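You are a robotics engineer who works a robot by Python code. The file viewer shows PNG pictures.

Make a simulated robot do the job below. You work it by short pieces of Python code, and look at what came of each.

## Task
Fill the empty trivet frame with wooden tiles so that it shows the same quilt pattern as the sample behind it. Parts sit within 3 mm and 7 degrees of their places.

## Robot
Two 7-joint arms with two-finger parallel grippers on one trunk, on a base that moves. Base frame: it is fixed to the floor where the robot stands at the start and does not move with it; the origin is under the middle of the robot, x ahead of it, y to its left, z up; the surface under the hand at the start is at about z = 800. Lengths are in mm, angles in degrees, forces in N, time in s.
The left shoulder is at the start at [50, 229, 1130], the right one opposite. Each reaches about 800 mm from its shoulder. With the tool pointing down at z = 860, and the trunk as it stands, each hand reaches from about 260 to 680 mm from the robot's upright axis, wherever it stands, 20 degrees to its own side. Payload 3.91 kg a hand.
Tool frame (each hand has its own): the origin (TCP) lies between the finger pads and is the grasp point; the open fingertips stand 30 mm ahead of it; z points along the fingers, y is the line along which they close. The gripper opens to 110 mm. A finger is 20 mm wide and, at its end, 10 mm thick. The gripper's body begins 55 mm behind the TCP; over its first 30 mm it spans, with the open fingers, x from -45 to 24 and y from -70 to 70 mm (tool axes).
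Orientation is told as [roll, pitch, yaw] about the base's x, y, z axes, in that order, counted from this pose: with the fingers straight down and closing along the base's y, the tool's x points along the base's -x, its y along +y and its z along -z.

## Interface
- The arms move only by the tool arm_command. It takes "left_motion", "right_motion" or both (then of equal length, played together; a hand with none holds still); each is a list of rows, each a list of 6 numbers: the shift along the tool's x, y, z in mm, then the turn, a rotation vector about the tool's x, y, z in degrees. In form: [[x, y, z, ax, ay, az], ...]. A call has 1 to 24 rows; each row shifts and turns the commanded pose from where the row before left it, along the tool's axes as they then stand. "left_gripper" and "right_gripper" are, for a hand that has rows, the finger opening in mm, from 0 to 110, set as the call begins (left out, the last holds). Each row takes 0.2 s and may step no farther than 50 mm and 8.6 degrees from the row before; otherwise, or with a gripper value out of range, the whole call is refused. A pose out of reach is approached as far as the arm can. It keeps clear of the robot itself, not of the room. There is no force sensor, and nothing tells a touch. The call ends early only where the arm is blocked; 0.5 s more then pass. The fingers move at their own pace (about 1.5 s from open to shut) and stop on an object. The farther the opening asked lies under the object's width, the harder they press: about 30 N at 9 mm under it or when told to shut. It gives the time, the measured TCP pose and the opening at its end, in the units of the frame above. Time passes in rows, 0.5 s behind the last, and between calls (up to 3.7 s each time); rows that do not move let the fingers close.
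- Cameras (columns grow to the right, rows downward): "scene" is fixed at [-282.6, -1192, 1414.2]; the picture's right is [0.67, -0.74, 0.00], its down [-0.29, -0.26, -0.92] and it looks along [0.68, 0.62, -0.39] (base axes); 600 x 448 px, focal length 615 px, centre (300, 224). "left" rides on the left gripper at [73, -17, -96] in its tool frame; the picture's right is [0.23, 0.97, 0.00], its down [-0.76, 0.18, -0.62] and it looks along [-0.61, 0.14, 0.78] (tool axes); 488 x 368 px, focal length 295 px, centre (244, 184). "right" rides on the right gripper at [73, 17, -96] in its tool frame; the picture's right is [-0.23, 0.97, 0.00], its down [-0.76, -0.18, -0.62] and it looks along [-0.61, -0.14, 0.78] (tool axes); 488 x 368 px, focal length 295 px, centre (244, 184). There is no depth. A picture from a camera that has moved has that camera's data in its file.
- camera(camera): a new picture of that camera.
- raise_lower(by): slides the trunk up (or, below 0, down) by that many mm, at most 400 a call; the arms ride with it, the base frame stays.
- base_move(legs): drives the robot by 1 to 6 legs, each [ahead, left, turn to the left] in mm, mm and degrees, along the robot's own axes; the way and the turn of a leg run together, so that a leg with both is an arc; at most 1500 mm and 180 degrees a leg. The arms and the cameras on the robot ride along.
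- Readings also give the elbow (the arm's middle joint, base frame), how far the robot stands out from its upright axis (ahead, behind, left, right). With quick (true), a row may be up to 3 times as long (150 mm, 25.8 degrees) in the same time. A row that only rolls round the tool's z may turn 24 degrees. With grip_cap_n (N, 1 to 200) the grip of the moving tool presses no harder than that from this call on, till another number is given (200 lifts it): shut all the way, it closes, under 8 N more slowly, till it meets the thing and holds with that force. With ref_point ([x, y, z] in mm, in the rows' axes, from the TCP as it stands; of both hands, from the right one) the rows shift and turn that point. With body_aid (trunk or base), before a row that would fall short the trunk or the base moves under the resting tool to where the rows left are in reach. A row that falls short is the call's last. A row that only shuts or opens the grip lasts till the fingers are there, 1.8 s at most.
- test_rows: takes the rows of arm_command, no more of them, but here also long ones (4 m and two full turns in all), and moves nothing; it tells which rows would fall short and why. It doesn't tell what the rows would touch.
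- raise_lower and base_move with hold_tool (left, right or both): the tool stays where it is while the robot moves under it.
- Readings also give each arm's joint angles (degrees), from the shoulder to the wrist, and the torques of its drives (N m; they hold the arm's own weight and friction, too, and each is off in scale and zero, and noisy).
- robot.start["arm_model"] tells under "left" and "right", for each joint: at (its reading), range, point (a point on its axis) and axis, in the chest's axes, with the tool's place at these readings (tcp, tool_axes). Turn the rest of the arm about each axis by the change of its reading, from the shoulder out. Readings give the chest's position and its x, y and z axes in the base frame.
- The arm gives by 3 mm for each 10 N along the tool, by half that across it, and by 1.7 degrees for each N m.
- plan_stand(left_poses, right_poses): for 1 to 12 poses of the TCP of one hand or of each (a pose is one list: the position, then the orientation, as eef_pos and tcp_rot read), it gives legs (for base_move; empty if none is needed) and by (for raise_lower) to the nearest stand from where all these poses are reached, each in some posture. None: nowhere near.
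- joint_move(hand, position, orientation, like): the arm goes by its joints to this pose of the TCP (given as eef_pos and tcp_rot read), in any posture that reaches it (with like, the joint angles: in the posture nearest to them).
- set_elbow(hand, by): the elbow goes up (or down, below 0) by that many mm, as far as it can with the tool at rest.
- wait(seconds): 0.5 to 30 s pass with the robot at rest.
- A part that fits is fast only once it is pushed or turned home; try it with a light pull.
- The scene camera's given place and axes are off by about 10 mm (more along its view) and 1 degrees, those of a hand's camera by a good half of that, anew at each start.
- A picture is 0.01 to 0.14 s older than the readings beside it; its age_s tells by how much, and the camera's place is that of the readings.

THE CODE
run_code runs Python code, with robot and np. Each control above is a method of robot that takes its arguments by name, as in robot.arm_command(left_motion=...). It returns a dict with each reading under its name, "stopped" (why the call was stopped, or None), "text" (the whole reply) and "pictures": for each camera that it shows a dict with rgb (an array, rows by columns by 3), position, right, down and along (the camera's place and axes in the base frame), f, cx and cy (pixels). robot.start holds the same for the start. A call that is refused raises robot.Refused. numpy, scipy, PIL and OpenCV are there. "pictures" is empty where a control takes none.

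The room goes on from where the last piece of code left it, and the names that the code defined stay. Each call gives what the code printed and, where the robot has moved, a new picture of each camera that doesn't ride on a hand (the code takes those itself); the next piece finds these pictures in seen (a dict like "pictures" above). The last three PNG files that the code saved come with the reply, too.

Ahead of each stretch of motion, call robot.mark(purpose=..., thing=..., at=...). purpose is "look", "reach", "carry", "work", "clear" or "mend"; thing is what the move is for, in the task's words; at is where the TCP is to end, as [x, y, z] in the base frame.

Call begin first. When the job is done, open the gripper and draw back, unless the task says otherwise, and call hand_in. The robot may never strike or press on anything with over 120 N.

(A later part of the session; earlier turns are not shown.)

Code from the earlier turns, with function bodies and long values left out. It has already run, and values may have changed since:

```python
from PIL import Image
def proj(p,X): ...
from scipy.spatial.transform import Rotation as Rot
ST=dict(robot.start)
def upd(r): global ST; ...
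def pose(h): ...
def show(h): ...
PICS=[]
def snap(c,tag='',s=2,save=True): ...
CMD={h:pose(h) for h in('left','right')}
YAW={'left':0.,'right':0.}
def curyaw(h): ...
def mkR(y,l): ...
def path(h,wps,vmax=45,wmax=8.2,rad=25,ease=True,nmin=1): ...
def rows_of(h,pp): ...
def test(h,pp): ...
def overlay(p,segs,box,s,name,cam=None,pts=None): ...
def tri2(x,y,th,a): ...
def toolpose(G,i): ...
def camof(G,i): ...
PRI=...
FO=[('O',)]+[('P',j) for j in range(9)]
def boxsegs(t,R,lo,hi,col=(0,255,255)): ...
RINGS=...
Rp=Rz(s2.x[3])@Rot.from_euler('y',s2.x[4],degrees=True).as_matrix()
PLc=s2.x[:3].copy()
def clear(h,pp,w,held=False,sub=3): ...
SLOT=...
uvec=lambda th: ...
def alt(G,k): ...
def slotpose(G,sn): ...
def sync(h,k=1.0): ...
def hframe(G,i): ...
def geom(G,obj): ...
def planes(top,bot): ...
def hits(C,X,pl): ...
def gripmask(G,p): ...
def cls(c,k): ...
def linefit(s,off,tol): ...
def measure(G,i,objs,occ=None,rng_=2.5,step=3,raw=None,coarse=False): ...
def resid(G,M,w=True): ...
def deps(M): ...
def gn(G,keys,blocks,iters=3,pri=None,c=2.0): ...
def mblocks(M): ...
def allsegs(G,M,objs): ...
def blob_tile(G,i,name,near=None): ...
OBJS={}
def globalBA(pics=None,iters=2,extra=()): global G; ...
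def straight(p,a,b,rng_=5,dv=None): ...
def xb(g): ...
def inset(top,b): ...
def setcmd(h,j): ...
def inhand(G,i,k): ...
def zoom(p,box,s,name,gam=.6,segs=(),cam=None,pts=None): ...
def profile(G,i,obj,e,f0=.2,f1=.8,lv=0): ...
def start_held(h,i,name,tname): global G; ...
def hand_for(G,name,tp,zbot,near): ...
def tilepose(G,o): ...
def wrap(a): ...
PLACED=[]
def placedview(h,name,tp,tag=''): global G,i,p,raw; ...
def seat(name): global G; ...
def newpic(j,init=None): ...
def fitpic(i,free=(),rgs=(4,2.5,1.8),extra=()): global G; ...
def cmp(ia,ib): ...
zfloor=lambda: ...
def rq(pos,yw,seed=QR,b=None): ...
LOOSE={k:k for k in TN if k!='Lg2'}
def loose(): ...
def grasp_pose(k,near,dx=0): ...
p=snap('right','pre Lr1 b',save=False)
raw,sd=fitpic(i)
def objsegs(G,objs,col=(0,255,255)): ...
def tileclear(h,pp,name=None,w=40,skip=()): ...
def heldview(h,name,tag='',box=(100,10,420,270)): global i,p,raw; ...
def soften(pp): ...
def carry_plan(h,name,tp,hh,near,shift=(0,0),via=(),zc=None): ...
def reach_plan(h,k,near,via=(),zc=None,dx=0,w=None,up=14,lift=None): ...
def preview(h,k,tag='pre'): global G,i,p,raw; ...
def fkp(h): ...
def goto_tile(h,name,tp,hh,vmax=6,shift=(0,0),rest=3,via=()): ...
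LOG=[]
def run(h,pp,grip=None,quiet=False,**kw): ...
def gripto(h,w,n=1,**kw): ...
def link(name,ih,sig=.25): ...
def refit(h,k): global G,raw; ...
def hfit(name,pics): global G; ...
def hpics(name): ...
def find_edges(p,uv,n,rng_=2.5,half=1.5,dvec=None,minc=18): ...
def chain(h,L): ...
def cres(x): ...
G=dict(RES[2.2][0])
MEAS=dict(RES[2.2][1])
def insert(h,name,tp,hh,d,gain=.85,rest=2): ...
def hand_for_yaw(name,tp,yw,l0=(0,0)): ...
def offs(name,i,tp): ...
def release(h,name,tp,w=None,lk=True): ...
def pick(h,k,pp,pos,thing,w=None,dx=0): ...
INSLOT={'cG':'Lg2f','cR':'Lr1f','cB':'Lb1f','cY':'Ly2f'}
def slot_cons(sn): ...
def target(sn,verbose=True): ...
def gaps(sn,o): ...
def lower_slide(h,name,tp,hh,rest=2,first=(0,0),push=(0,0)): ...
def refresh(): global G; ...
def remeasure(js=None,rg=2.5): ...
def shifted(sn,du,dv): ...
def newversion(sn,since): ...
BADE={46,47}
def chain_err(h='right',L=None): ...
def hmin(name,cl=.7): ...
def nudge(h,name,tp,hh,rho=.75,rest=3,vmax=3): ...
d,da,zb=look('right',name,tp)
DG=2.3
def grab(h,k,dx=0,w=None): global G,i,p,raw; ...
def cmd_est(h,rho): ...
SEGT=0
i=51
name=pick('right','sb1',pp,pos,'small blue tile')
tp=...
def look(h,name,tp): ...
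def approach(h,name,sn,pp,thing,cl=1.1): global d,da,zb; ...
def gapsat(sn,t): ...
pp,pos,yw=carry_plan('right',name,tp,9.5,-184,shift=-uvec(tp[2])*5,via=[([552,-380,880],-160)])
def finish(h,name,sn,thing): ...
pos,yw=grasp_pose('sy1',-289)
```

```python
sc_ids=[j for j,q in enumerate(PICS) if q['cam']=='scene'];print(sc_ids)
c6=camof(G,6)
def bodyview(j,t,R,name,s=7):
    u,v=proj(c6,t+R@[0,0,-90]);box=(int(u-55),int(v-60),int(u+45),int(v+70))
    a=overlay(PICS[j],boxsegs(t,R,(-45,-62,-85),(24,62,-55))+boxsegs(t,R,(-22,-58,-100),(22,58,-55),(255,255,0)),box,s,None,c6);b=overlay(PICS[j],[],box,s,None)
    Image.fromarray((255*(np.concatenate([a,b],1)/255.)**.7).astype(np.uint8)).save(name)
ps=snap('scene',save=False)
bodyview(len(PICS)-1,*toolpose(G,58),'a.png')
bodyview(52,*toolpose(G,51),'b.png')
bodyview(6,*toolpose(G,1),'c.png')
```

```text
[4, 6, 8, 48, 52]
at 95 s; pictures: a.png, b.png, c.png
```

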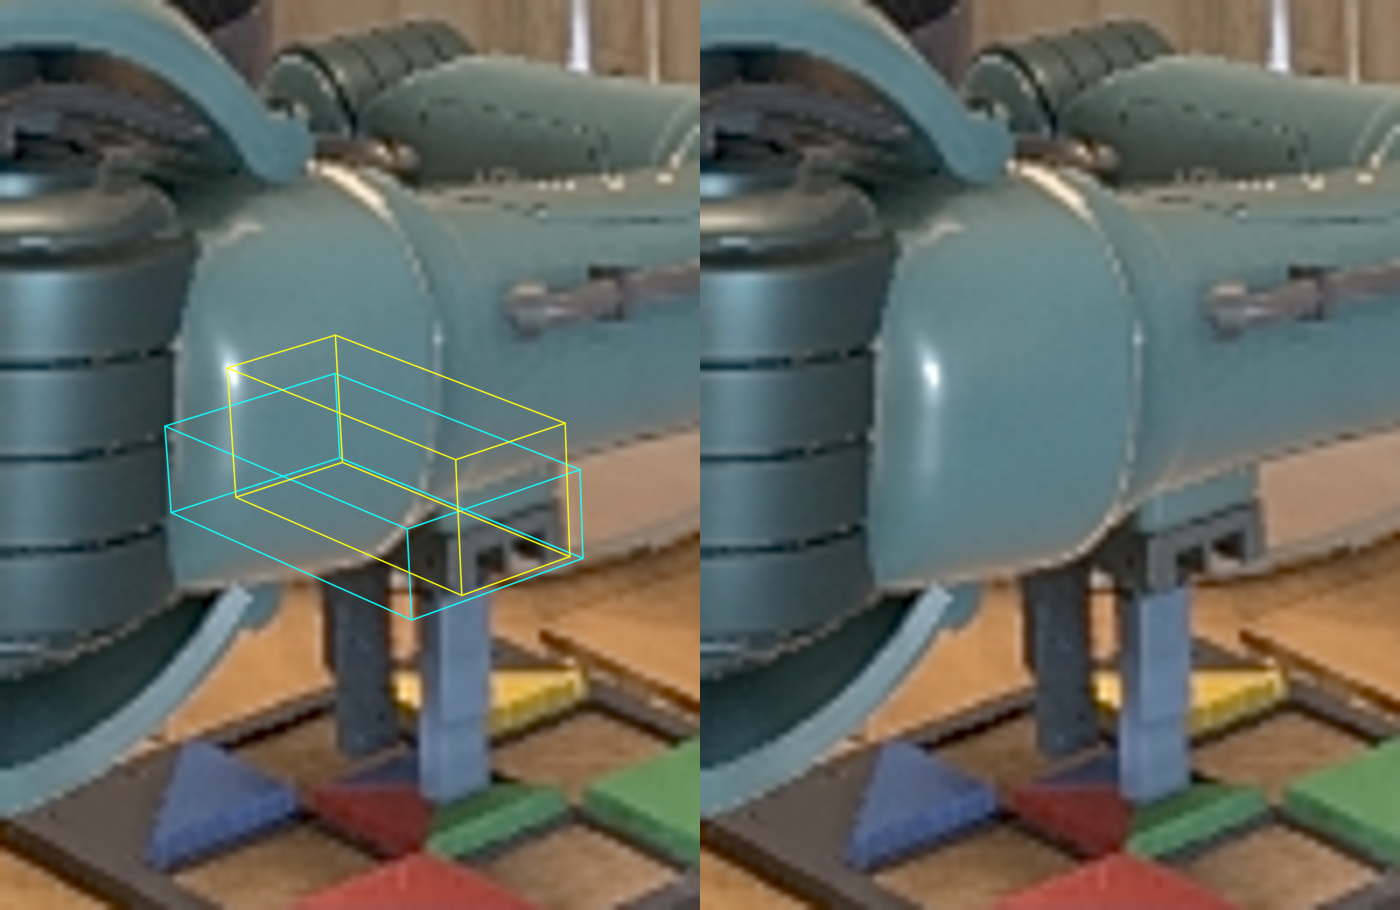

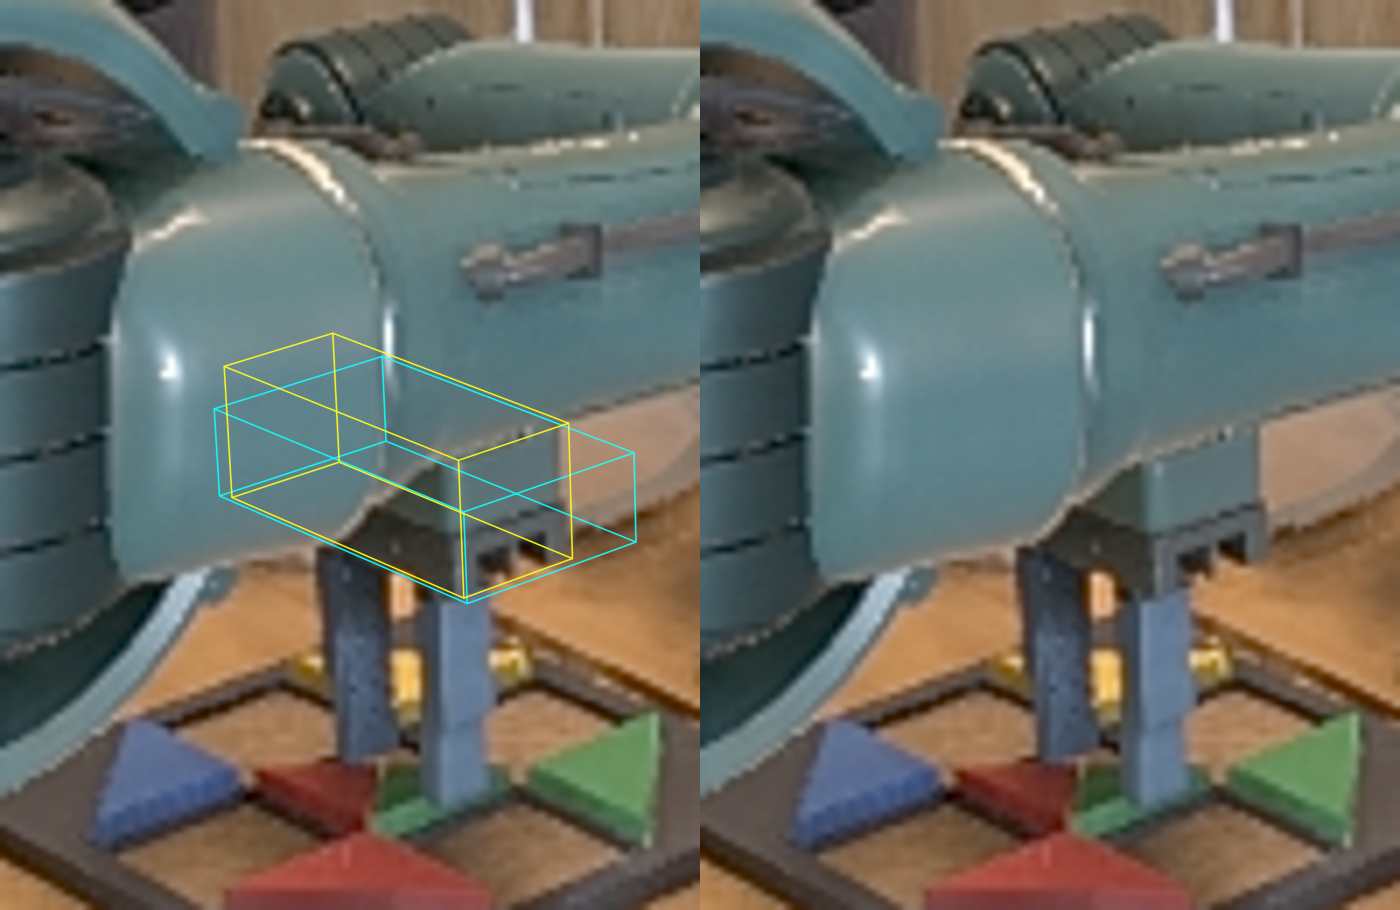

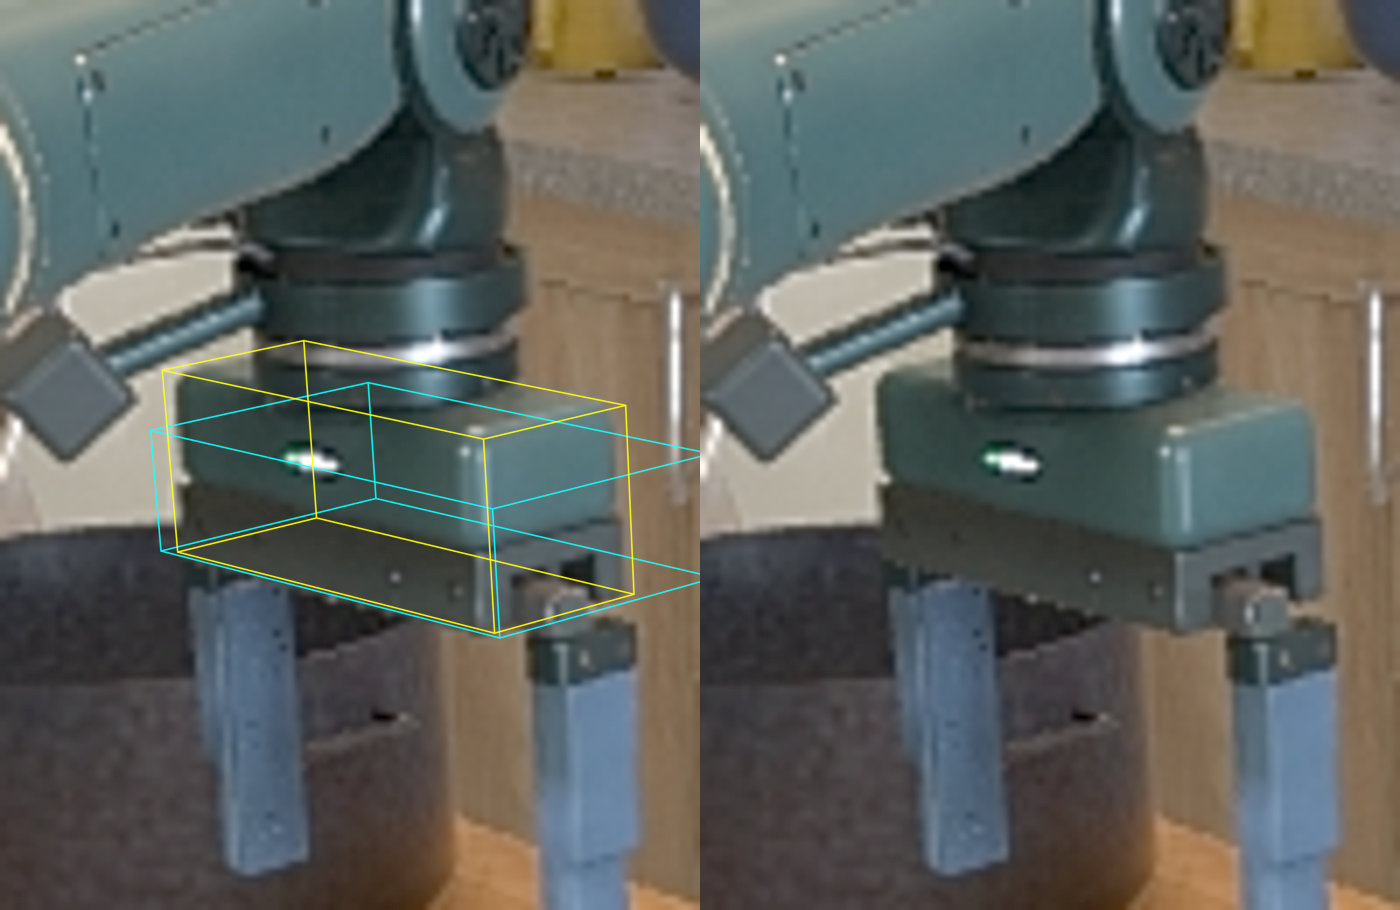

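```python
import inspect,time
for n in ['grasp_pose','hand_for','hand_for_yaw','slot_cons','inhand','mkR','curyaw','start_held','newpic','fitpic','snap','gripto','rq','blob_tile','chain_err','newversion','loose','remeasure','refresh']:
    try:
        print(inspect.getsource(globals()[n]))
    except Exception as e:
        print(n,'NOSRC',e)
r=robot.camera(camera='scene')
from PIL import Image
Image.fromarray(r['pictures']['scene']['rgb']).resize((1200,896),Image.LANCZOS).save('s.png')
```

```text
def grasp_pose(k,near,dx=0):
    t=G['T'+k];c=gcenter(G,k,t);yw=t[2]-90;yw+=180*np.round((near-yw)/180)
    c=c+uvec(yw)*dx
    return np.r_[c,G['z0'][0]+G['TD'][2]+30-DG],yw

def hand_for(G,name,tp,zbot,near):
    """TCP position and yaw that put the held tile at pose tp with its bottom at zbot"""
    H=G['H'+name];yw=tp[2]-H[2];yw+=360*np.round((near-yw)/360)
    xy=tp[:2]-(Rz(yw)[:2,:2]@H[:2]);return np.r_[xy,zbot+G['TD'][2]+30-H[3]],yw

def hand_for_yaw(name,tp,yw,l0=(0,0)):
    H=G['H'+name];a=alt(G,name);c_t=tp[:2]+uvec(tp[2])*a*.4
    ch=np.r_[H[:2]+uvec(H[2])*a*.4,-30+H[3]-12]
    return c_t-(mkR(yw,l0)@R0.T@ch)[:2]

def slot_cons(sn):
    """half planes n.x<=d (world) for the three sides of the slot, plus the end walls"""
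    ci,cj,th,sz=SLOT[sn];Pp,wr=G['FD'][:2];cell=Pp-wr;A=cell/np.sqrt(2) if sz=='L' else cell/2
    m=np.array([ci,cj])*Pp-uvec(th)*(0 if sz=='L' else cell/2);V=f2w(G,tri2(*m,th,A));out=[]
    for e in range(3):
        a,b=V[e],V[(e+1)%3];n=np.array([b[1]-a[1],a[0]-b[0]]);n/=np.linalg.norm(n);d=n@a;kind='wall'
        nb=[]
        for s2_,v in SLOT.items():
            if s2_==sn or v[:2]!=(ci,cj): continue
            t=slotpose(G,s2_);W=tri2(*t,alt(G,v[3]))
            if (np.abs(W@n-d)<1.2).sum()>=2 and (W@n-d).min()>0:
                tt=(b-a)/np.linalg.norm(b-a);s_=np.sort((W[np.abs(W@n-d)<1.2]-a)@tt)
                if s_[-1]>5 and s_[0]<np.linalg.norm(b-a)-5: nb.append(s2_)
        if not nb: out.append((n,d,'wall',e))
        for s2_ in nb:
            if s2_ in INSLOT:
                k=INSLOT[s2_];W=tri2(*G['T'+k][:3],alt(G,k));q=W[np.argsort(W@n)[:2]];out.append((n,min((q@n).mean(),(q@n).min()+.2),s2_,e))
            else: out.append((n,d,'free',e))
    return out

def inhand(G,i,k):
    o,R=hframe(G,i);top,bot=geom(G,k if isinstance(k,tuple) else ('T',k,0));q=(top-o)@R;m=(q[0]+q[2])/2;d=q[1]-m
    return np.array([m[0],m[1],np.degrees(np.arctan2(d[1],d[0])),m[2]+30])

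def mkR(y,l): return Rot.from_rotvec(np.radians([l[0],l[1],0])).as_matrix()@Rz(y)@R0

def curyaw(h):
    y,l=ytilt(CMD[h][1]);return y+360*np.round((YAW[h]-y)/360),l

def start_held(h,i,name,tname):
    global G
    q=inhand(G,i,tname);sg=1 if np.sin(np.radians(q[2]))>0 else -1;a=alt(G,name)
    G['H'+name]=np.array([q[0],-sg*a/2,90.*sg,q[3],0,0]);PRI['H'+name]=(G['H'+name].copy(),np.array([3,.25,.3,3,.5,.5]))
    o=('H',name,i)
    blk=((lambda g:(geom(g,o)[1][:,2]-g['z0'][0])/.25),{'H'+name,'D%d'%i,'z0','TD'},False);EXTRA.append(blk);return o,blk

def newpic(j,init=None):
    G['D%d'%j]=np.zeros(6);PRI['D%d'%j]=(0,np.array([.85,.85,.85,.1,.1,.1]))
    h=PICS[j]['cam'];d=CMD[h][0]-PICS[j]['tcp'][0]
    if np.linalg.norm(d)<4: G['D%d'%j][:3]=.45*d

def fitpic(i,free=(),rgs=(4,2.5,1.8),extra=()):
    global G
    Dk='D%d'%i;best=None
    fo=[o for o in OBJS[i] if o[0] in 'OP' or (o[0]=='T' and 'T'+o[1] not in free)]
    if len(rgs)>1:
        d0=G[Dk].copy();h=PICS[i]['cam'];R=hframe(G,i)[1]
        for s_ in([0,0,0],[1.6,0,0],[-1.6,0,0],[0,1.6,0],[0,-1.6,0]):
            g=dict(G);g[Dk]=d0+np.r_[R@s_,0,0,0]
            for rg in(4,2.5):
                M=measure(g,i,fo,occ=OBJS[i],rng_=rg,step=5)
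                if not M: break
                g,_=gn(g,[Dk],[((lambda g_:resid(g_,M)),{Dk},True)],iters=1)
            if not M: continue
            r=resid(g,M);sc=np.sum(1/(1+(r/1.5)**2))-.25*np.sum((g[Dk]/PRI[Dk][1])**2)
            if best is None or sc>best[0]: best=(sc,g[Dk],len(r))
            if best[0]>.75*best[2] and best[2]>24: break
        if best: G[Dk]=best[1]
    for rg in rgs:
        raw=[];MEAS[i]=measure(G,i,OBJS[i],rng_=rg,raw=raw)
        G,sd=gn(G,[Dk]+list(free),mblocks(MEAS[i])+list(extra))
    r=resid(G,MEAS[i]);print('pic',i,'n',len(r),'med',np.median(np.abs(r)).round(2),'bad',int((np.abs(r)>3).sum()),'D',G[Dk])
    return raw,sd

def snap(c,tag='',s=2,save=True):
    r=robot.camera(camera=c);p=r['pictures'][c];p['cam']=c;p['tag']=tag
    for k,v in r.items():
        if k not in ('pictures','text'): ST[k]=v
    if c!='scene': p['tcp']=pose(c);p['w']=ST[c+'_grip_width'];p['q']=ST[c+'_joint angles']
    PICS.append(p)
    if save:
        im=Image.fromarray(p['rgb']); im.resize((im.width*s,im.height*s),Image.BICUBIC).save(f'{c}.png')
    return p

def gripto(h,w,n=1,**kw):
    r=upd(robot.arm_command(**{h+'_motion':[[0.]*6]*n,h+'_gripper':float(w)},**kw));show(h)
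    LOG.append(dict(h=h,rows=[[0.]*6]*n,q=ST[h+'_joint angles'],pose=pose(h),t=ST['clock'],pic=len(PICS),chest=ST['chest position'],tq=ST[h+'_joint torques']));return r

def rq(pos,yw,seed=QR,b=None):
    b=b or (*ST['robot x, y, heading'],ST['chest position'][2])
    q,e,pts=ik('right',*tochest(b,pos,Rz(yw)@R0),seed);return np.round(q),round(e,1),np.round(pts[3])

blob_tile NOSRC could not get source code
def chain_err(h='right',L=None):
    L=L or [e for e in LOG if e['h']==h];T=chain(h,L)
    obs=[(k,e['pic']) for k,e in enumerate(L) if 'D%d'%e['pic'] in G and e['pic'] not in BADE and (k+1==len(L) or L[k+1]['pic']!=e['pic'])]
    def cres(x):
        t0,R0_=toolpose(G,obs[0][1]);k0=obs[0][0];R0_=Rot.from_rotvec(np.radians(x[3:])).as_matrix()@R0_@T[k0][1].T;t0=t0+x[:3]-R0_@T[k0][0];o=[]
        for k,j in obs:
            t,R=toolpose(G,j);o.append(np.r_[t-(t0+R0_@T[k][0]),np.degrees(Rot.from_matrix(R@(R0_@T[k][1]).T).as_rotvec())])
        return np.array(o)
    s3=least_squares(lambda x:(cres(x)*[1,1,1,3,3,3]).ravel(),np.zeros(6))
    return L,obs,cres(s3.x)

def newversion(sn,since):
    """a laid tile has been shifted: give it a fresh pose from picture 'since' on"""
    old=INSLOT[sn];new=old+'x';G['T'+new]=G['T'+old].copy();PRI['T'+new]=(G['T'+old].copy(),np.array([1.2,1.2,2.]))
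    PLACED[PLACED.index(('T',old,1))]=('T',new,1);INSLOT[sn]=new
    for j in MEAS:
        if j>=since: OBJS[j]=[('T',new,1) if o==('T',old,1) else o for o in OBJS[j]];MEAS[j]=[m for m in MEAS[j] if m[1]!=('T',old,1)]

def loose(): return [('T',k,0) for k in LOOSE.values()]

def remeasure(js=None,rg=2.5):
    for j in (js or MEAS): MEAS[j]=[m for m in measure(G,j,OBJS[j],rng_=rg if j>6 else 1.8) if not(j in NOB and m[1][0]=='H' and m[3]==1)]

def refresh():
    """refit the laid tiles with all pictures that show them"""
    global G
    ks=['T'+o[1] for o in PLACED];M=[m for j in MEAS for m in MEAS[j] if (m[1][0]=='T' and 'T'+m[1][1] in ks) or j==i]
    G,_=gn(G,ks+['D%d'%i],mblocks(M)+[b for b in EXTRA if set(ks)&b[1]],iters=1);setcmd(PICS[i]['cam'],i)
at 95 s; pictures: s.png
```

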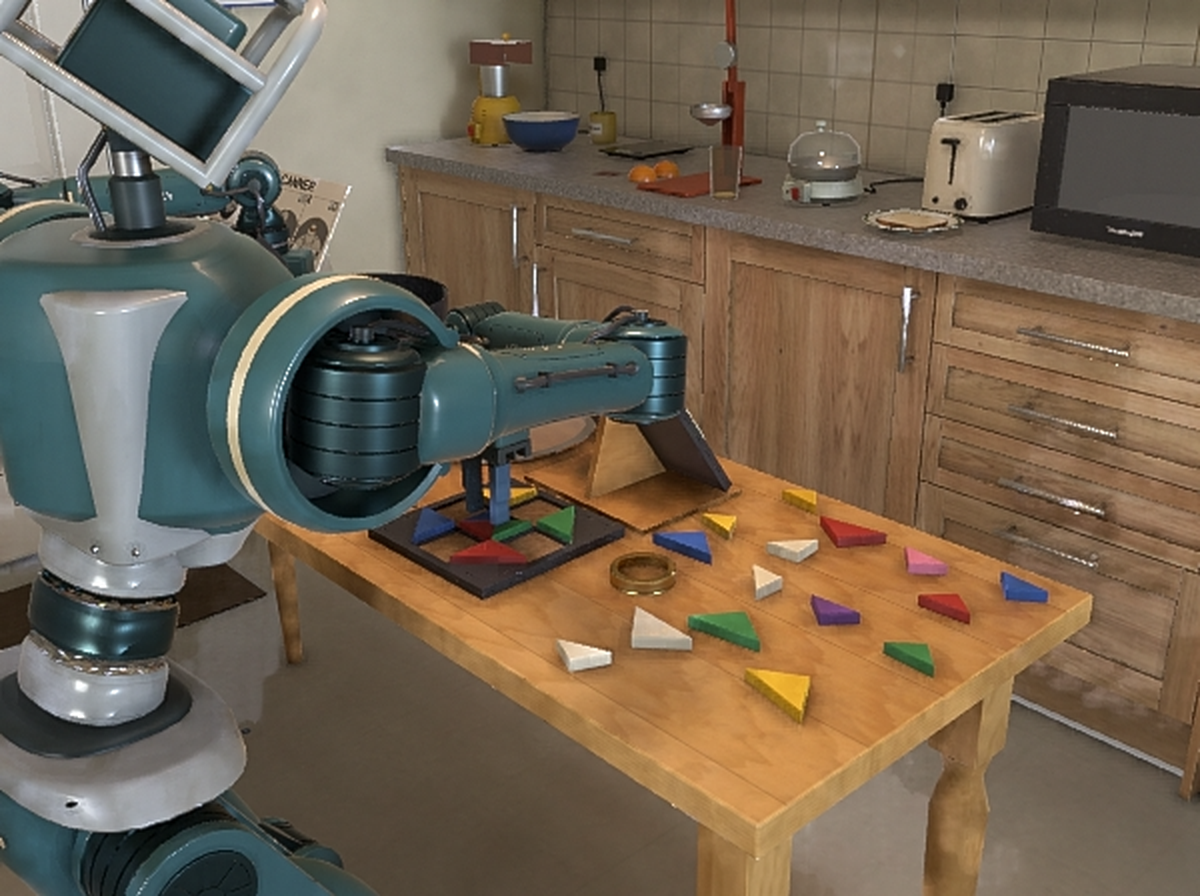

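```python
print(PLc,Rp,RINGS,LOOSE)
for k in LOOSE.values(): print(k,G['T'+k])
h='right'
for dx in (0,-3,-5):
    pos,yw=grasp_pose('sy1',-289,dx)
    for l in [(0,0),(3,0),(5,0)]:
        print(dx,l,pos,yw,clear(h,[np.r_[pos,yw,l]],40))
```

```text
[ 790.02 -271.46  897.52] [[ 0.57  0.1   0.82]
 [-0.06  0.99 -0.09]
 [-0.82  0.    0.57]] [array([ 598.23, -436.76,  815.  ]), array([481.26, -53.4 , 815.  ]), array([488.22,  47.37, 815.  ]), array([495.85, 142.39, 815.  ]), array([590.57, 132.63, 815.  ])] {'Lw1': 'Lw1', 'Lg1': 'Lg1', 'Ly1': 'Ly1', 'Lb2': 'Lb2', 'Lr2': 'Lr2', 'sw1': 'sw1', 'sg2': 'sg2', 'sr2': 'sr2', 'sb2': 'sb2', 'sw2': 'sw2', 'sw3': 'sw3', 'sy1': 'sy1', 'sy2': 'sy2', 'sp1': 'sp1', 'sp2': 'sp2', 'sw4': 'sw4'}
Lw1 [ 529.91 -525.35  171.46]
Lg1 [ 558.19 -577.86    4.89]
Ly1 [ 502.2  -674.07  -18.78]
Lb2 [ 673.84 -432.67    0.85]
Lr2 [ 839.87 -550.45 -173.57]
sw1 [ 446.47 -496.09 -164.12]
sg2 [ 633.8  -735.92   -8.39]
sr2 [ 740.65 -715.63   -1.22]
sb2 [ 839.58 -752.94  170.39]
sw2 [ 663.91 -539.32  -51.82]
sw3 [ 760.47 -521.44 -133.16]
sy1 [ 742.22 -425.32  -19.42]
sy2 [ 862.44 -460.16  -11.94]
sp1 [ 671.41 -632.81 -179.91]
sp2 [ 825.72 -649.36  169.62]
sw4 [552.77 -87.9   15.24]
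0 (0, 0) [ 755.71 -430.08  839.31] -289.4168190023614 {'sample': 2, 'wedge': 96, 'rings': 84, 'lid': 250, 'pot': 493}
0 (3, 0) [ 755.71 -430.08  839.31] -289.4168190023614 {'sample': 8, 'wedge': 99, 'rings': 84, 'lid': 254, 'pot': 496}
0 (5, 0) [ 755.71 -430.08  839.31] -289.4168190023614 {'sample': 10, 'wedge': 102, 'rings': 84, 'lid': 256, 'pot': 498}
-3 (0, 0) [ 754.72 -432.91  839.31] -289.4168190023614 {'sample': 5, 'wedge': 99, 'rings': 83, 'lid': 253, 'pot': 496}
-3 (3, 0) [ 754.72 -432.91  839.31] -289.4168190023614 {'sample': 10, 'wedge': 102, 'rings': 83, 'lid': 257, 'pot': 499}
-3 (5, 0) [ 754.72 -432.91  839.31] -289.4168190023614 {'sample': 13, 'wedge': 105, 'rings': 83, 'lid': 259, 'pot': 501}
-5 (0, 0) [ 754.05 -434.79  839.31] -289.4168190023614 {'sample': 7, 'wedge': 101, 'rings': 82, 'lid': 255, 'pot': 498}
-5 (3, 0) [ 754.05 -434.79  839.31] -289.4168190023614 {'sample': 12, 'wedge': 104, 'rings': 82, 'lid': 259, 'pot': 501}
-5 (5, 0) [ 754.05 -434.79  839.31] -289.4168190023614 {'sample': 15, 'wedge': 107, 'rings': 82, 'lid': 261, 'pot': 503}
at 95 s; pictures: none, as the robot has not moved
```

```python
def reach_plan(h,k,near,via=(),zc=None,dx=0,w=None,up=14,lift=None,side=(0,0)):
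    pos,yw=grasp_pose(k,near,dx);p0=CMD[h][0];y0=YAW[h];zc=zc or 876;w=w or alt(G,k)+11
    lf=[p0[0],p0[1],zc] if lift is None else lift
    wps=[(lf,y0)]+list(via)+[([pos[0]+side[0],pos[1]+side[1],zc-4],yw),(pos+[side[0]*.2,side[1]*.2,up],yw)]
    pp=soften(path(h,wps,rad=16,vmax=42))
    print('rows',len(pp),'yaw',round(y0),'->',round(yw),clear(h,pp,w),'tile gaps',np.round(tileclear(h,pp,None,w)[::2]))
    print('  at grasp',clear(h,[np.r_[pos,yw,0,0]],w),tileclear(h,[np.r_[pos,yw,0,0]],None,w,skip=[('T',k,0)])[-1].round(1))
    print('  ',robot.test_rows(**{h+'_motion':rows_of(h,pp[:24]+[])})['text'] if len(pp)<=24 else 'long')
    return pp,pos,yw
h='right'
pp,pos,yw=reach_plan(h,'sy1',-289,via=[([600,-370,882],-230),([680,-462,878],-272)],dx=-4,side=(-8,-22))
print([clear(h,[v],40)['sample'] for v in pp])
print(np.round(pp,1))
```

```text
rows 16 yaw -184 -> -289 {'sample': 7, 'wedge': 69, 'rings': 31, 'lid': 148, 'pot': 334} tile gaps [ 4. 14. 25. 26. 28. 28. 29. 29. 30. 30. 31. 31. 32. 32. 32. 33. 33. 32. 32. 32. 31. 31. 31. 33. 36. 34. 33. 28. 23. 19. 16. 14. 12.]
  at grasp {'sample': 6, 'wedge': 100, 'rings': 83, 'lid': 254, 'pot': 497} 6.8
   every row is in reach
[46, 39, 34, 31, 41, 54, 38, 27, 20, 7, 28, 46, 40, 18, 12, 8]
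[[ 571.9 -235.7  874.3 -185.8   -0.    -0. ]
 [ 577.  -260.1  877.3 -193.8    0.     0. ]
 [ 582.1 -284.5  878.3 -201.9    0.     0. ]
 [ 587.2 -308.9  879.4 -209.9    0.     0. ]
 [ 592.3 -333.3  880.4 -217.9    0.     0. ]
 [ 597.5 -357.6  881.5 -225.9    0.     0. ]
 [ 607.7 -378.6  881.6 -234.     0.     0. ]
 [ 622.8 -396.3  880.9 -242.     0.     0. ]
 [ 638.1 -413.9  880.1 -250.     0.     0. ]
 [ 653.4 -431.4  879.3 -258.     0.     0. ]
 [ 668.7 -449.   878.6 -266.1    0.     0. ]
 [ 688.6 -460.4  877.2 -274.1    0.     0. ]
 [ 718.6 -458.4  874.5 -282.1    0.     0. ]
 [ 748.6 -449.1  864.9 -289.3    0.     0. ]
 [ 751.4 -441.9  857.2 -289.4    0.     0. ]
 [ 752.8 -438.3  853.3 -289.4    0.     0. ]]
at 95 s; pictures: scene
```

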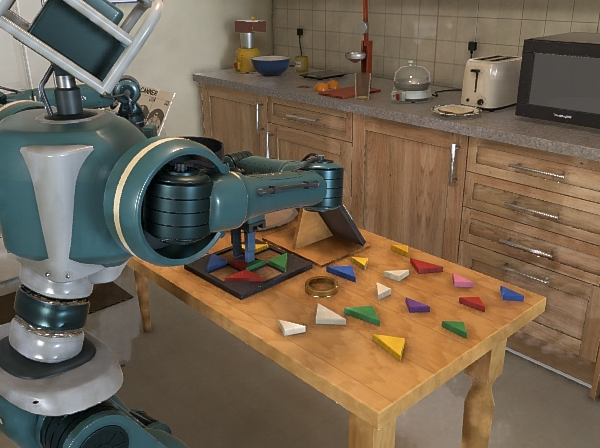

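```python
pp,pos,yw=reach_plan(h,'sy1',-289,via=[([585,-375,882],-230),([660,-472,878],-268)],dx=-4,side=(-8,-22))
cl=[clear(h,[v],40)['sample'] for v in pp];print(cl)
if min(cl[:-2])>=15:
    robot.mark(purpose='reach',thing='small yellow tile',at=[float(x) for x in pos])
    run(h,pp+pp[-1:],grip=alt(G,'sy1')+11)
    ok=preview(h,'sy1');print(ok)
    Image.fromarray(p['rgb']).resize((976,736),Image.BICUBIC).save('b.png')
```

```text
rows 16 yaw -184 -> -289 {'sample': 8, 'wedge': 71, 'rings': 30, 'lid': 148, 'pot': 334} tile gaps [ 4. 14. 25. 26. 28. 28. 29. 29. 30. 30. 31. 31. 32. 32. 32. 32. 33. 32. 32. 31. 31. 31. 30. 31. 35. 34. 32. 28. 23. 19. 16. 14. 12.]
  at grasp {'sample': 6, 'wedge': 100, 'rings': 83, 'lid': 254, 'pot': 497} 6.8
   every row is in reach
[47, 42, 40, 39, 53, 67, 52, 43, 37, 27, 46, 53, 43, 18, 12, 8]
right t 98.8 [752.1, -438.2, 853.0] [-0.1, -0.1, 70.5] w 39.4 q [80.6, 14.2, -89.0, 46.8, -95.8, 82.7, 142.4] el [492.8, -584.0, 1083.3]
  err [-0.7  0.1 -0.3] [ 0.06 -0.13 -0.08]
pic 60 n 30 med 1.36 bad 4 D [ 0.91 -0.22  0.18 -0.11  0.1  -0.07]
  in hand [  7.71  14.45 -88.64 -11.54] [((0, 2), [-0.3, -0.2]), ((0, 1), [0.4, 1.1]), ((1, 0), [0.1, -0.2]), ((2, 0), [-0.5, -0.3])]
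True
at 99 s; pictures: scene, a.png, b.png
```

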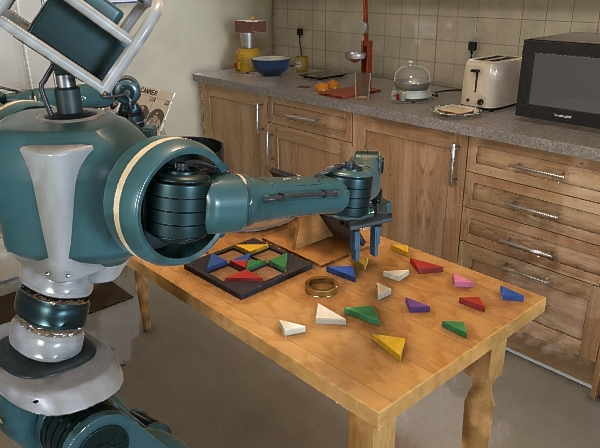

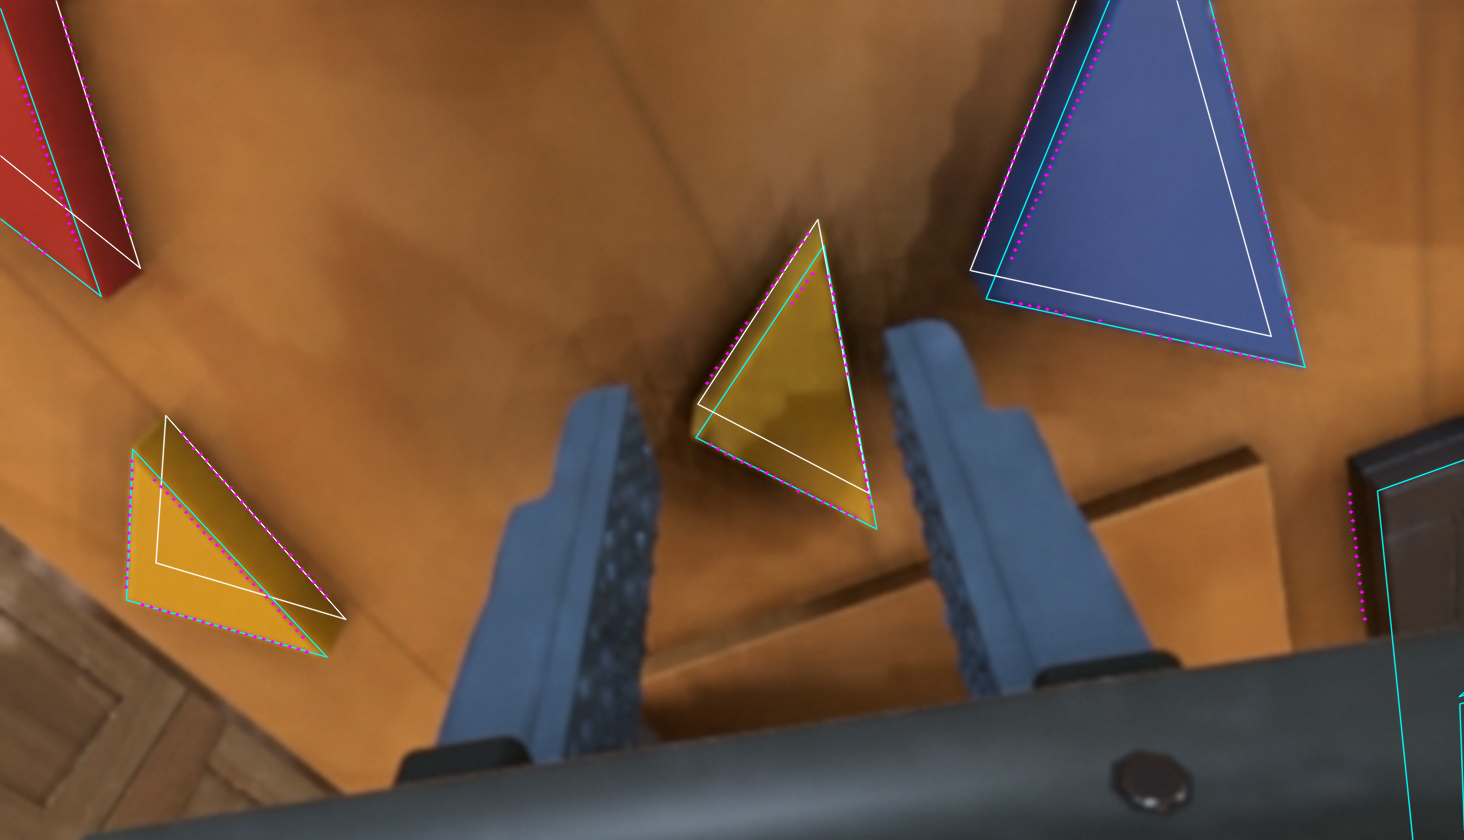

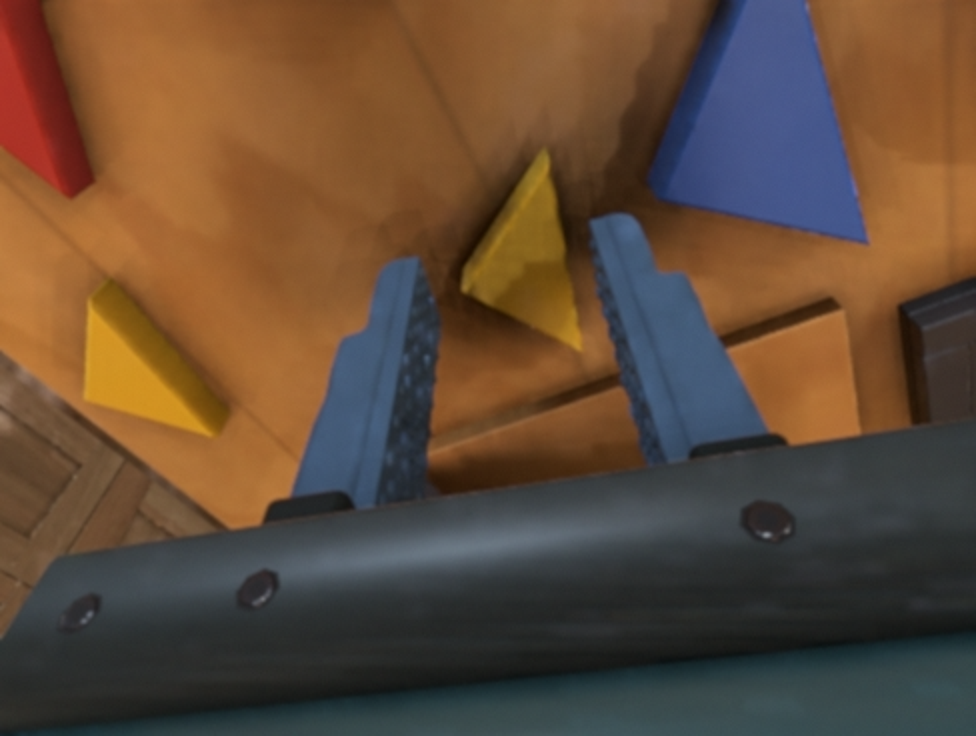

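```python
print(G['Tsy1'],G['TLb2'],G['Tsy2'],G['TLr2'])
name=grab(h,'sy1',dx=-4)
print(ST['right_joint torques'])
```

```text
[ 741.85 -426.53  -18.23] [ 673.93 -432.4     0.48] [ 862.76 -460.28  -12.01] [ 839.76 -549.53 -173.69]
   arm error now [-0.2  -0.54 -0.38 -0.02 -0.17 -0.2 ]
pic 61 n 28 med 0.71 bad 1 D [-0.36  0.62  0.64 -0.1   0.04 -0.17]
  before closing [  4.46  12.97 -89.96   2.  ]
right t 101.2 [753.5, -435.2, 838.9] [-0.1, 0.0, 71.9] w 28.4 q [79.3, 12.9, -89.3, 44.8, -96.1, 81.4, 140.5] el [491.6, -578.7, 1076.8]
pic 62 n 28 med 0.43 bad 1 D [-0.35  0.41  0.56 -0.06  0.02 -0.19]
   arm error now [-1.07 -0.15 -0.03 -0.1  -0.11 -0.11]
H [  4.16  14.37 -89.98   2.17  -0.03   0.08] sd [0.16 0.1  0.14 0.17 0.36 0.28] [((0, 2), [-1.2, 0.3]), ((0, 1), [-0.2, 0.2]), ((1, 0), [0.2, -0.3]), ((2, 0), [0.1, -0.3])]
[18.07, 0.05, 3.73, 0.59, 0.08, 0.11, -0.16]
at 101 s; pictures: scene, a.png
```

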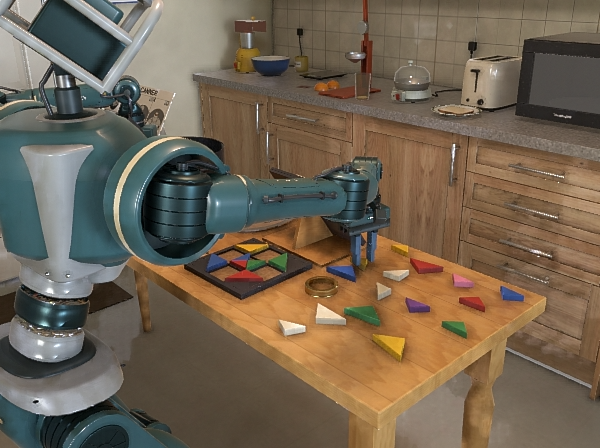

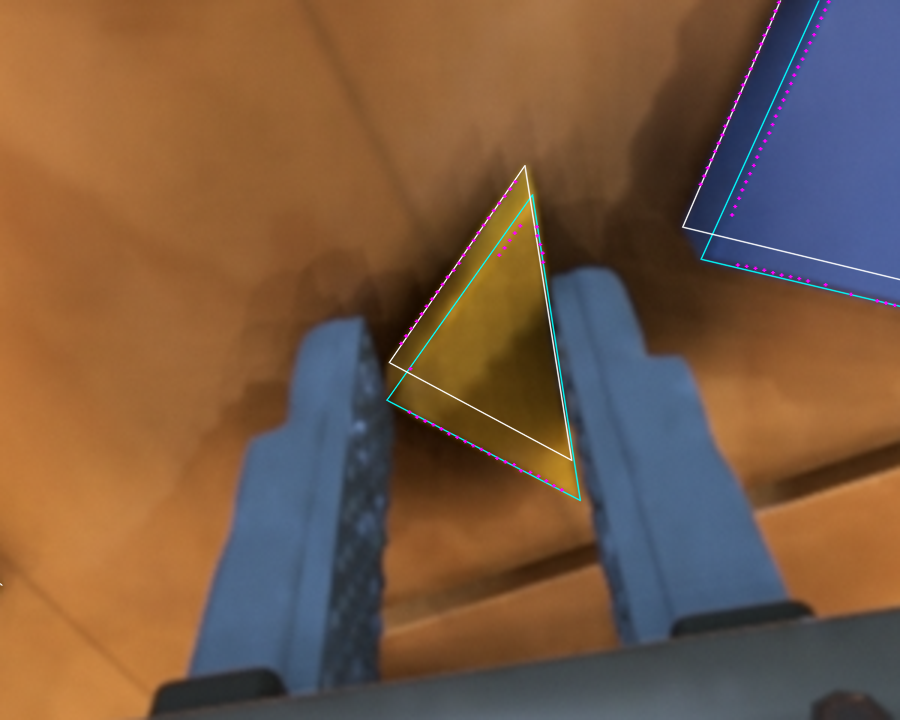

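```python
sn='mY';tp=target(sn);print(tp,slotpose(G,sn),gapsat(sn,tp),gapsat(sn,slotpose(G,sn)))
for s_ in('mR','mG','mB'): print(s_,gaps(s_,('T',INSLOT[s_],1)), G['T'+INSLOT[s_]]-slotpose(G,s_))
def carry_plan(h,name,tp,hh,near,shift=(0,0),via=(),zc=None,lift=None):
    t2=tp.copy();t2[:2]+=shift
    pos,yw=hand_for(G,name,t2,zfloor()+hh,near);p0=CMD[h][0];y0=YAW[h];zc=zc or 880
    d=pos-p0;d[2]=0;u=d/np.linalg.norm(d);dy=np.clip(yw-y0,-60,60)/20
    first=[([p0[0]+u[0]*2,p0[1]+u[1]*2,zc],y0+dy)] if lift is None else [(p0+lift,y0)]
    wps=first+list(via)+[([pos[0],pos[1],zc],yw),(pos,yw)]
    pp=soften(path(h,wps,rad=18,vmax=40))
    print('rows',len(pp),'yaw',round(y0),'->',round(yw),clear(h,pp,alt(G,name)),'tile gaps',np.round(tileclear(h,pp,name,alt(G,name))[::2]))
    print('  sample',[clear(h,[v],alt(G,name))['sample'] for v in pp])
    return pp,pos,yw
tp=slotpose(G,sn)
pp,pos,yw=carry_plan(h,name,tp,9.5,-94,shift=-uvec(tp[2])*5,lift=[-8,-22,38],via=[([650,-470,882],-262),([560,-370,885],-180)])
test(h,pp);print(np.round(pp))
```

```text
mY shift [ 0.04 -0.56] play 0.5 [('mB', np.float64(0.05)), ('mG', np.float64(0.84)), ('wall', np.float64(0.58))]
[ 598.65 -247.45  176.12] [ 598.61 -246.89  176.12] [('mB', 0.5015910714023448), ('mG', 0.501591071402288), ('wall', 0.5015910714023448)] [('mB', 0.05222765141400032), ('mG', 0.8386224939777094), ('wall', 0.5810217885172051)]
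mR [('mG', 1.77), ('mB', 0.13), ('wall', 0.2)] [-0.13  1.1   0.35]
mG [('free', 0.22), ('mR', 1.86), ('wall', 0.89)] [0.12 0.35 0.1 ]
mB [('mR', 0.16), ('free', -0.63), ('wall', 1.43)] [   0.52   -1.02 -359.72]
rows 27 yaw -288 -> -94 {'sample': 8, 'wedge': 72, 'rings': 34, 'lid': 141, 'pot': 293} tile gaps [11. 11. 17. 18. 27. 28. 28. 29. 27. 24. 24. 24. 25. 25. 25. 25. 25. 25. 25. 26. 26. 26. 26. 25. 25. 25. 25. 25. 25. 25. 25. 25. 25. 25. 24. 24. 24. 24. 23.
 23. 23. 23. 23. 22. 22. 22. 22. 21. 21. 17. 13.  8.  4.  4.  4.]
  sample [18, 40, 48, 47, 39, 37, 46, 50, 48, 53, 66, 66, 49, 40, 41, 36, 35, 36, 40, 45, 53, 62, 69, 69, 69, 69, 70]
27 rows: every row is in reach
[[ 750. -446.  860. -288.   -0.    0.]
 [ 726. -460.  878. -283.    0.    0.]
 [ 696. -464.  880. -274.    0.    0.]
 [ 666. -468.  881. -266.    0.    0.]
 [ 647. -464.  882. -258.    0.    0.]
 [ 637. -455.  882. -250.    0.    0.]
 [ 628. -445.  883. -242.    0.    0.]
 [ 619. -435.  883. -234.    0.    0.]
 [ 610. -425.  883. -225.    0.    0.]
 [ 601. -415.  884. -217.    0.    0.]
 [ 592. -405.  884. -209.    0.    0.]
 [ 583. -395.  884. -201.    0.    0.]
 [ 574. -385.  885. -193.    0.    0.]
 [ 566. -375.  885. -184.    0.    0.]
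 [ 563. -364.  885. -176.    0.    0.]
 [ 564. -352.  884. -168.    0.    0.]
 [ 567. -340.  884. -160.    0.    0.]
 [ 570. -328.  883. -152.    0.    0.]
 [ 573. -316.  883. -143.    0.    0.]
 [ 575. -304.  882. -135.    0.    0.]
 [ 578. -291.  882. -127.    0.    0.]
 [ 581. -279.  881. -119.    0.    0.]
 [ 584. -267.  881. -111.    0.    0.]
 [ 587. -255.  880. -103.    0.    0.]
 [ 589. -243.  873.  -94.    0.    0.]
 [ 589. -242.  862.  -94.    0.    0.]
 [ 590. -242.  857.  -94.    0.    0.]]
at 101 s; pictures: scene
```

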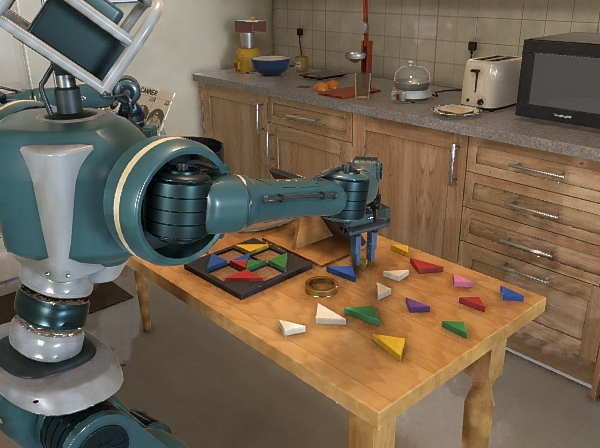

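```python
def run(h,pp,grip=None,quiet=False,cut=None,**kw):
    n=int(np.ceil(len(pp)/24));k=int(np.ceil(len(pp)/n))
    if n==2: k=cut or 24
    segs=[pp[j:j+k] for j in range(0,len(pp),k)] if n!=2 else [pp[:k],pp[k:]]
    for i_,seg in enumerate(segs):
        a={h+'_motion':rows_of(h,seg)}
        if grip is not None and i_==0: a[h+'_gripper']=float(grip)
        r=upd(robot.arm_command(**a,**kw));LOG.append(dict(h=h,rows=a[h+'_motion'],q=ST[h+'_joint angles'],pose=pose(h),t=ST['clock'],pic=len(PICS),chest=ST['chest position'],tq=ST[h+'_joint torques']))
        v=seg[-1];CMD[h]=(v[:3].copy(),mkR(v[3],v[4:6]));YAW[h]=v[3]
        t,R=pose(h);e=t-CMD[h][0];er=np.degrees(Rot.from_matrix(R@CMD[h][1].T).as_rotvec())
        if r.get('stopped') or np.linalg.norm(e)>7:
            print('!!',r['text']);CMD[h]=(t,R);YAW[h]=curyaw(h)[0];raise RuntimeError('stopped')
    if not quiet: show(h);print('  err',np.round(e,1),np.round(er,2))
    return r
def carry_plan(h,name,tp,hh,near,shift=(0,0),via=(),zc=None,lift=None,wmax=8.45):
    t2=tp.copy();t2[:2]+=shift
    pos,yw=hand_for(G,name,t2,zfloor()+hh,near);p0=CMD[h][0];y0=YAW[h];zc=zc or 880
    d=pos-p0;d[2]=0;u=d/np.linalg.norm(d);dy=np.clip(yw-y0,-60,60)/20
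    first=[([p0[0]+u[0]*2,p0[1]+u[1]*2,zc],y0+dy)] if lift is None else [(p0+lift,y0+dy)]
    wps=first+list(via)+[([pos[0],pos[1],zc],yw),(pos,yw)]
    pp=soften(path(h,wps,rad=18,vmax=42,wmax=wmax))
    print('rows',len(pp),'yaw',round(y0),'->',round(yw),clear(h,pp,alt(G,name)),'tile gaps',np.round(tileclear(h,pp,name,alt(G,name))[::2]))
    print('  sample',[clear(h,[v],alt(G,name))['sample'] for v in pp])
    return pp,pos,yw
tp=target(sn);tp[:2]+=uvec(tp[2])*.2
pp,pos,yw=carry_plan(h,name,tp,9.5,-94,shift=-uvec(tp[2])*5,lift=[-8,-22,38],via=[([650,-466,882],-258),([565,-365,885],-180)])
print(np.round(pp[-6:],1));test(h,pp)
```

```text
mY shift [ 0.04 -0.56] play 0.5 [('mB', np.float64(0.05)), ('mG', np.float64(0.84)), ('wall', np.float64(0.58))]
rows 26 yaw -288 -> -94 {'sample': 8, 'wedge': 69, 'rings': 34, 'lid': 141, 'pot': 294} tile gaps [11. 10. 17. 18. 27. 28. 28. 29. 26. 24. 24. 24. 25. 25. 25. 25. 25. 25. 26. 26. 26. 25. 25. 25. 25. 25. 25. 25. 25. 25. 25. 25. 25. 24. 24. 24. 24. 23. 23.
 23. 23. 22. 22. 22. 22. 21. 21. 17. 14.  8.  3.  4.  4.]
  sample [19, 41, 43, 41, 33, 37, 44, 45, 44, 56, 69, 48, 35, 37, 32, 31, 33, 36, 42, 50, 60, 68, 69, 69, 69, 70]
[[ 582.1 -279.4  881.5 -119.7    0.     0. ]
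 [ 584.4 -267.4  881.  -111.3    0.     0. ]
 [ 586.8 -255.5  880.2 -102.9    0.     0. ]
 [ 589.2 -243.6  873.   -94.5    0.     0. ]
 [ 589.3 -243.   862.2  -94.1    0.     0. ]
 [ 589.4 -242.6  856.8  -93.9    0.     0. ]]
26 rows: every row is in reach
at 101 s; pictures: scene
```

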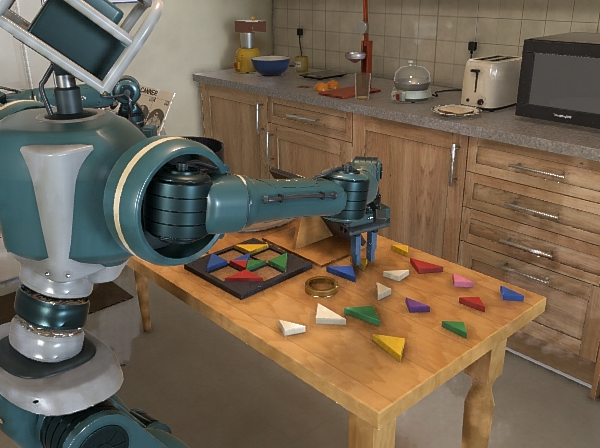

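```python
approach(h,name,sn,pp,'small yellow tile')
```

```text
right t 107.6 [589.9, -243.4, 856.3] [0.0, 0.1, -93.9] w 28.4 q [83.3, 3.5, -96.4, 79.0, -95.3, 82.0, -9.8] el [500.6, -525.9, 1092.8]
  err [ 0.5 -0.8 -0.5] [ 0.1  -0.01 -0.01]
pic 63 n 56 med 0.49 bad 1 D [-0.9   0.84 -0.48 -0.01  0.06 -0.03]
  held: [((0, 2), [-0.2, -0.5]), ((1, 0), [0.4, 0.4])]
off [ 4.5  -0.32] -0.06 h [8.58 8.57 8.46] tips above floor 18.5
  slot [('mB', 0.39), ('mG', 0.36), ('wall', 0.7)]
   arm error now [-0.49  0.11 -1.    0.07  0.02 -0.06]
   step [-4.89  0.45 -3.47]
pic 64 n 56 med 0.46 bad 3 D [ 0.04 -0.49 -0.55 -0.02  0.02 -0.04]
  held: [((0, 2), [-0.2, -0.3]), ((1, 0), [0.1, 0.2])]
off [-0.54 -0.6 ] -0.09 h [5.91 5.88 5.82] tips above floor 15.8
[('mB', 0.47), ('mG', -0.48), ('wall', 1.15)] [15.01, -0.82, 5.4, 0.59, 0.05, 0.03, -0.13]
at 109 s; pictures: scene, a.png, b.png
```

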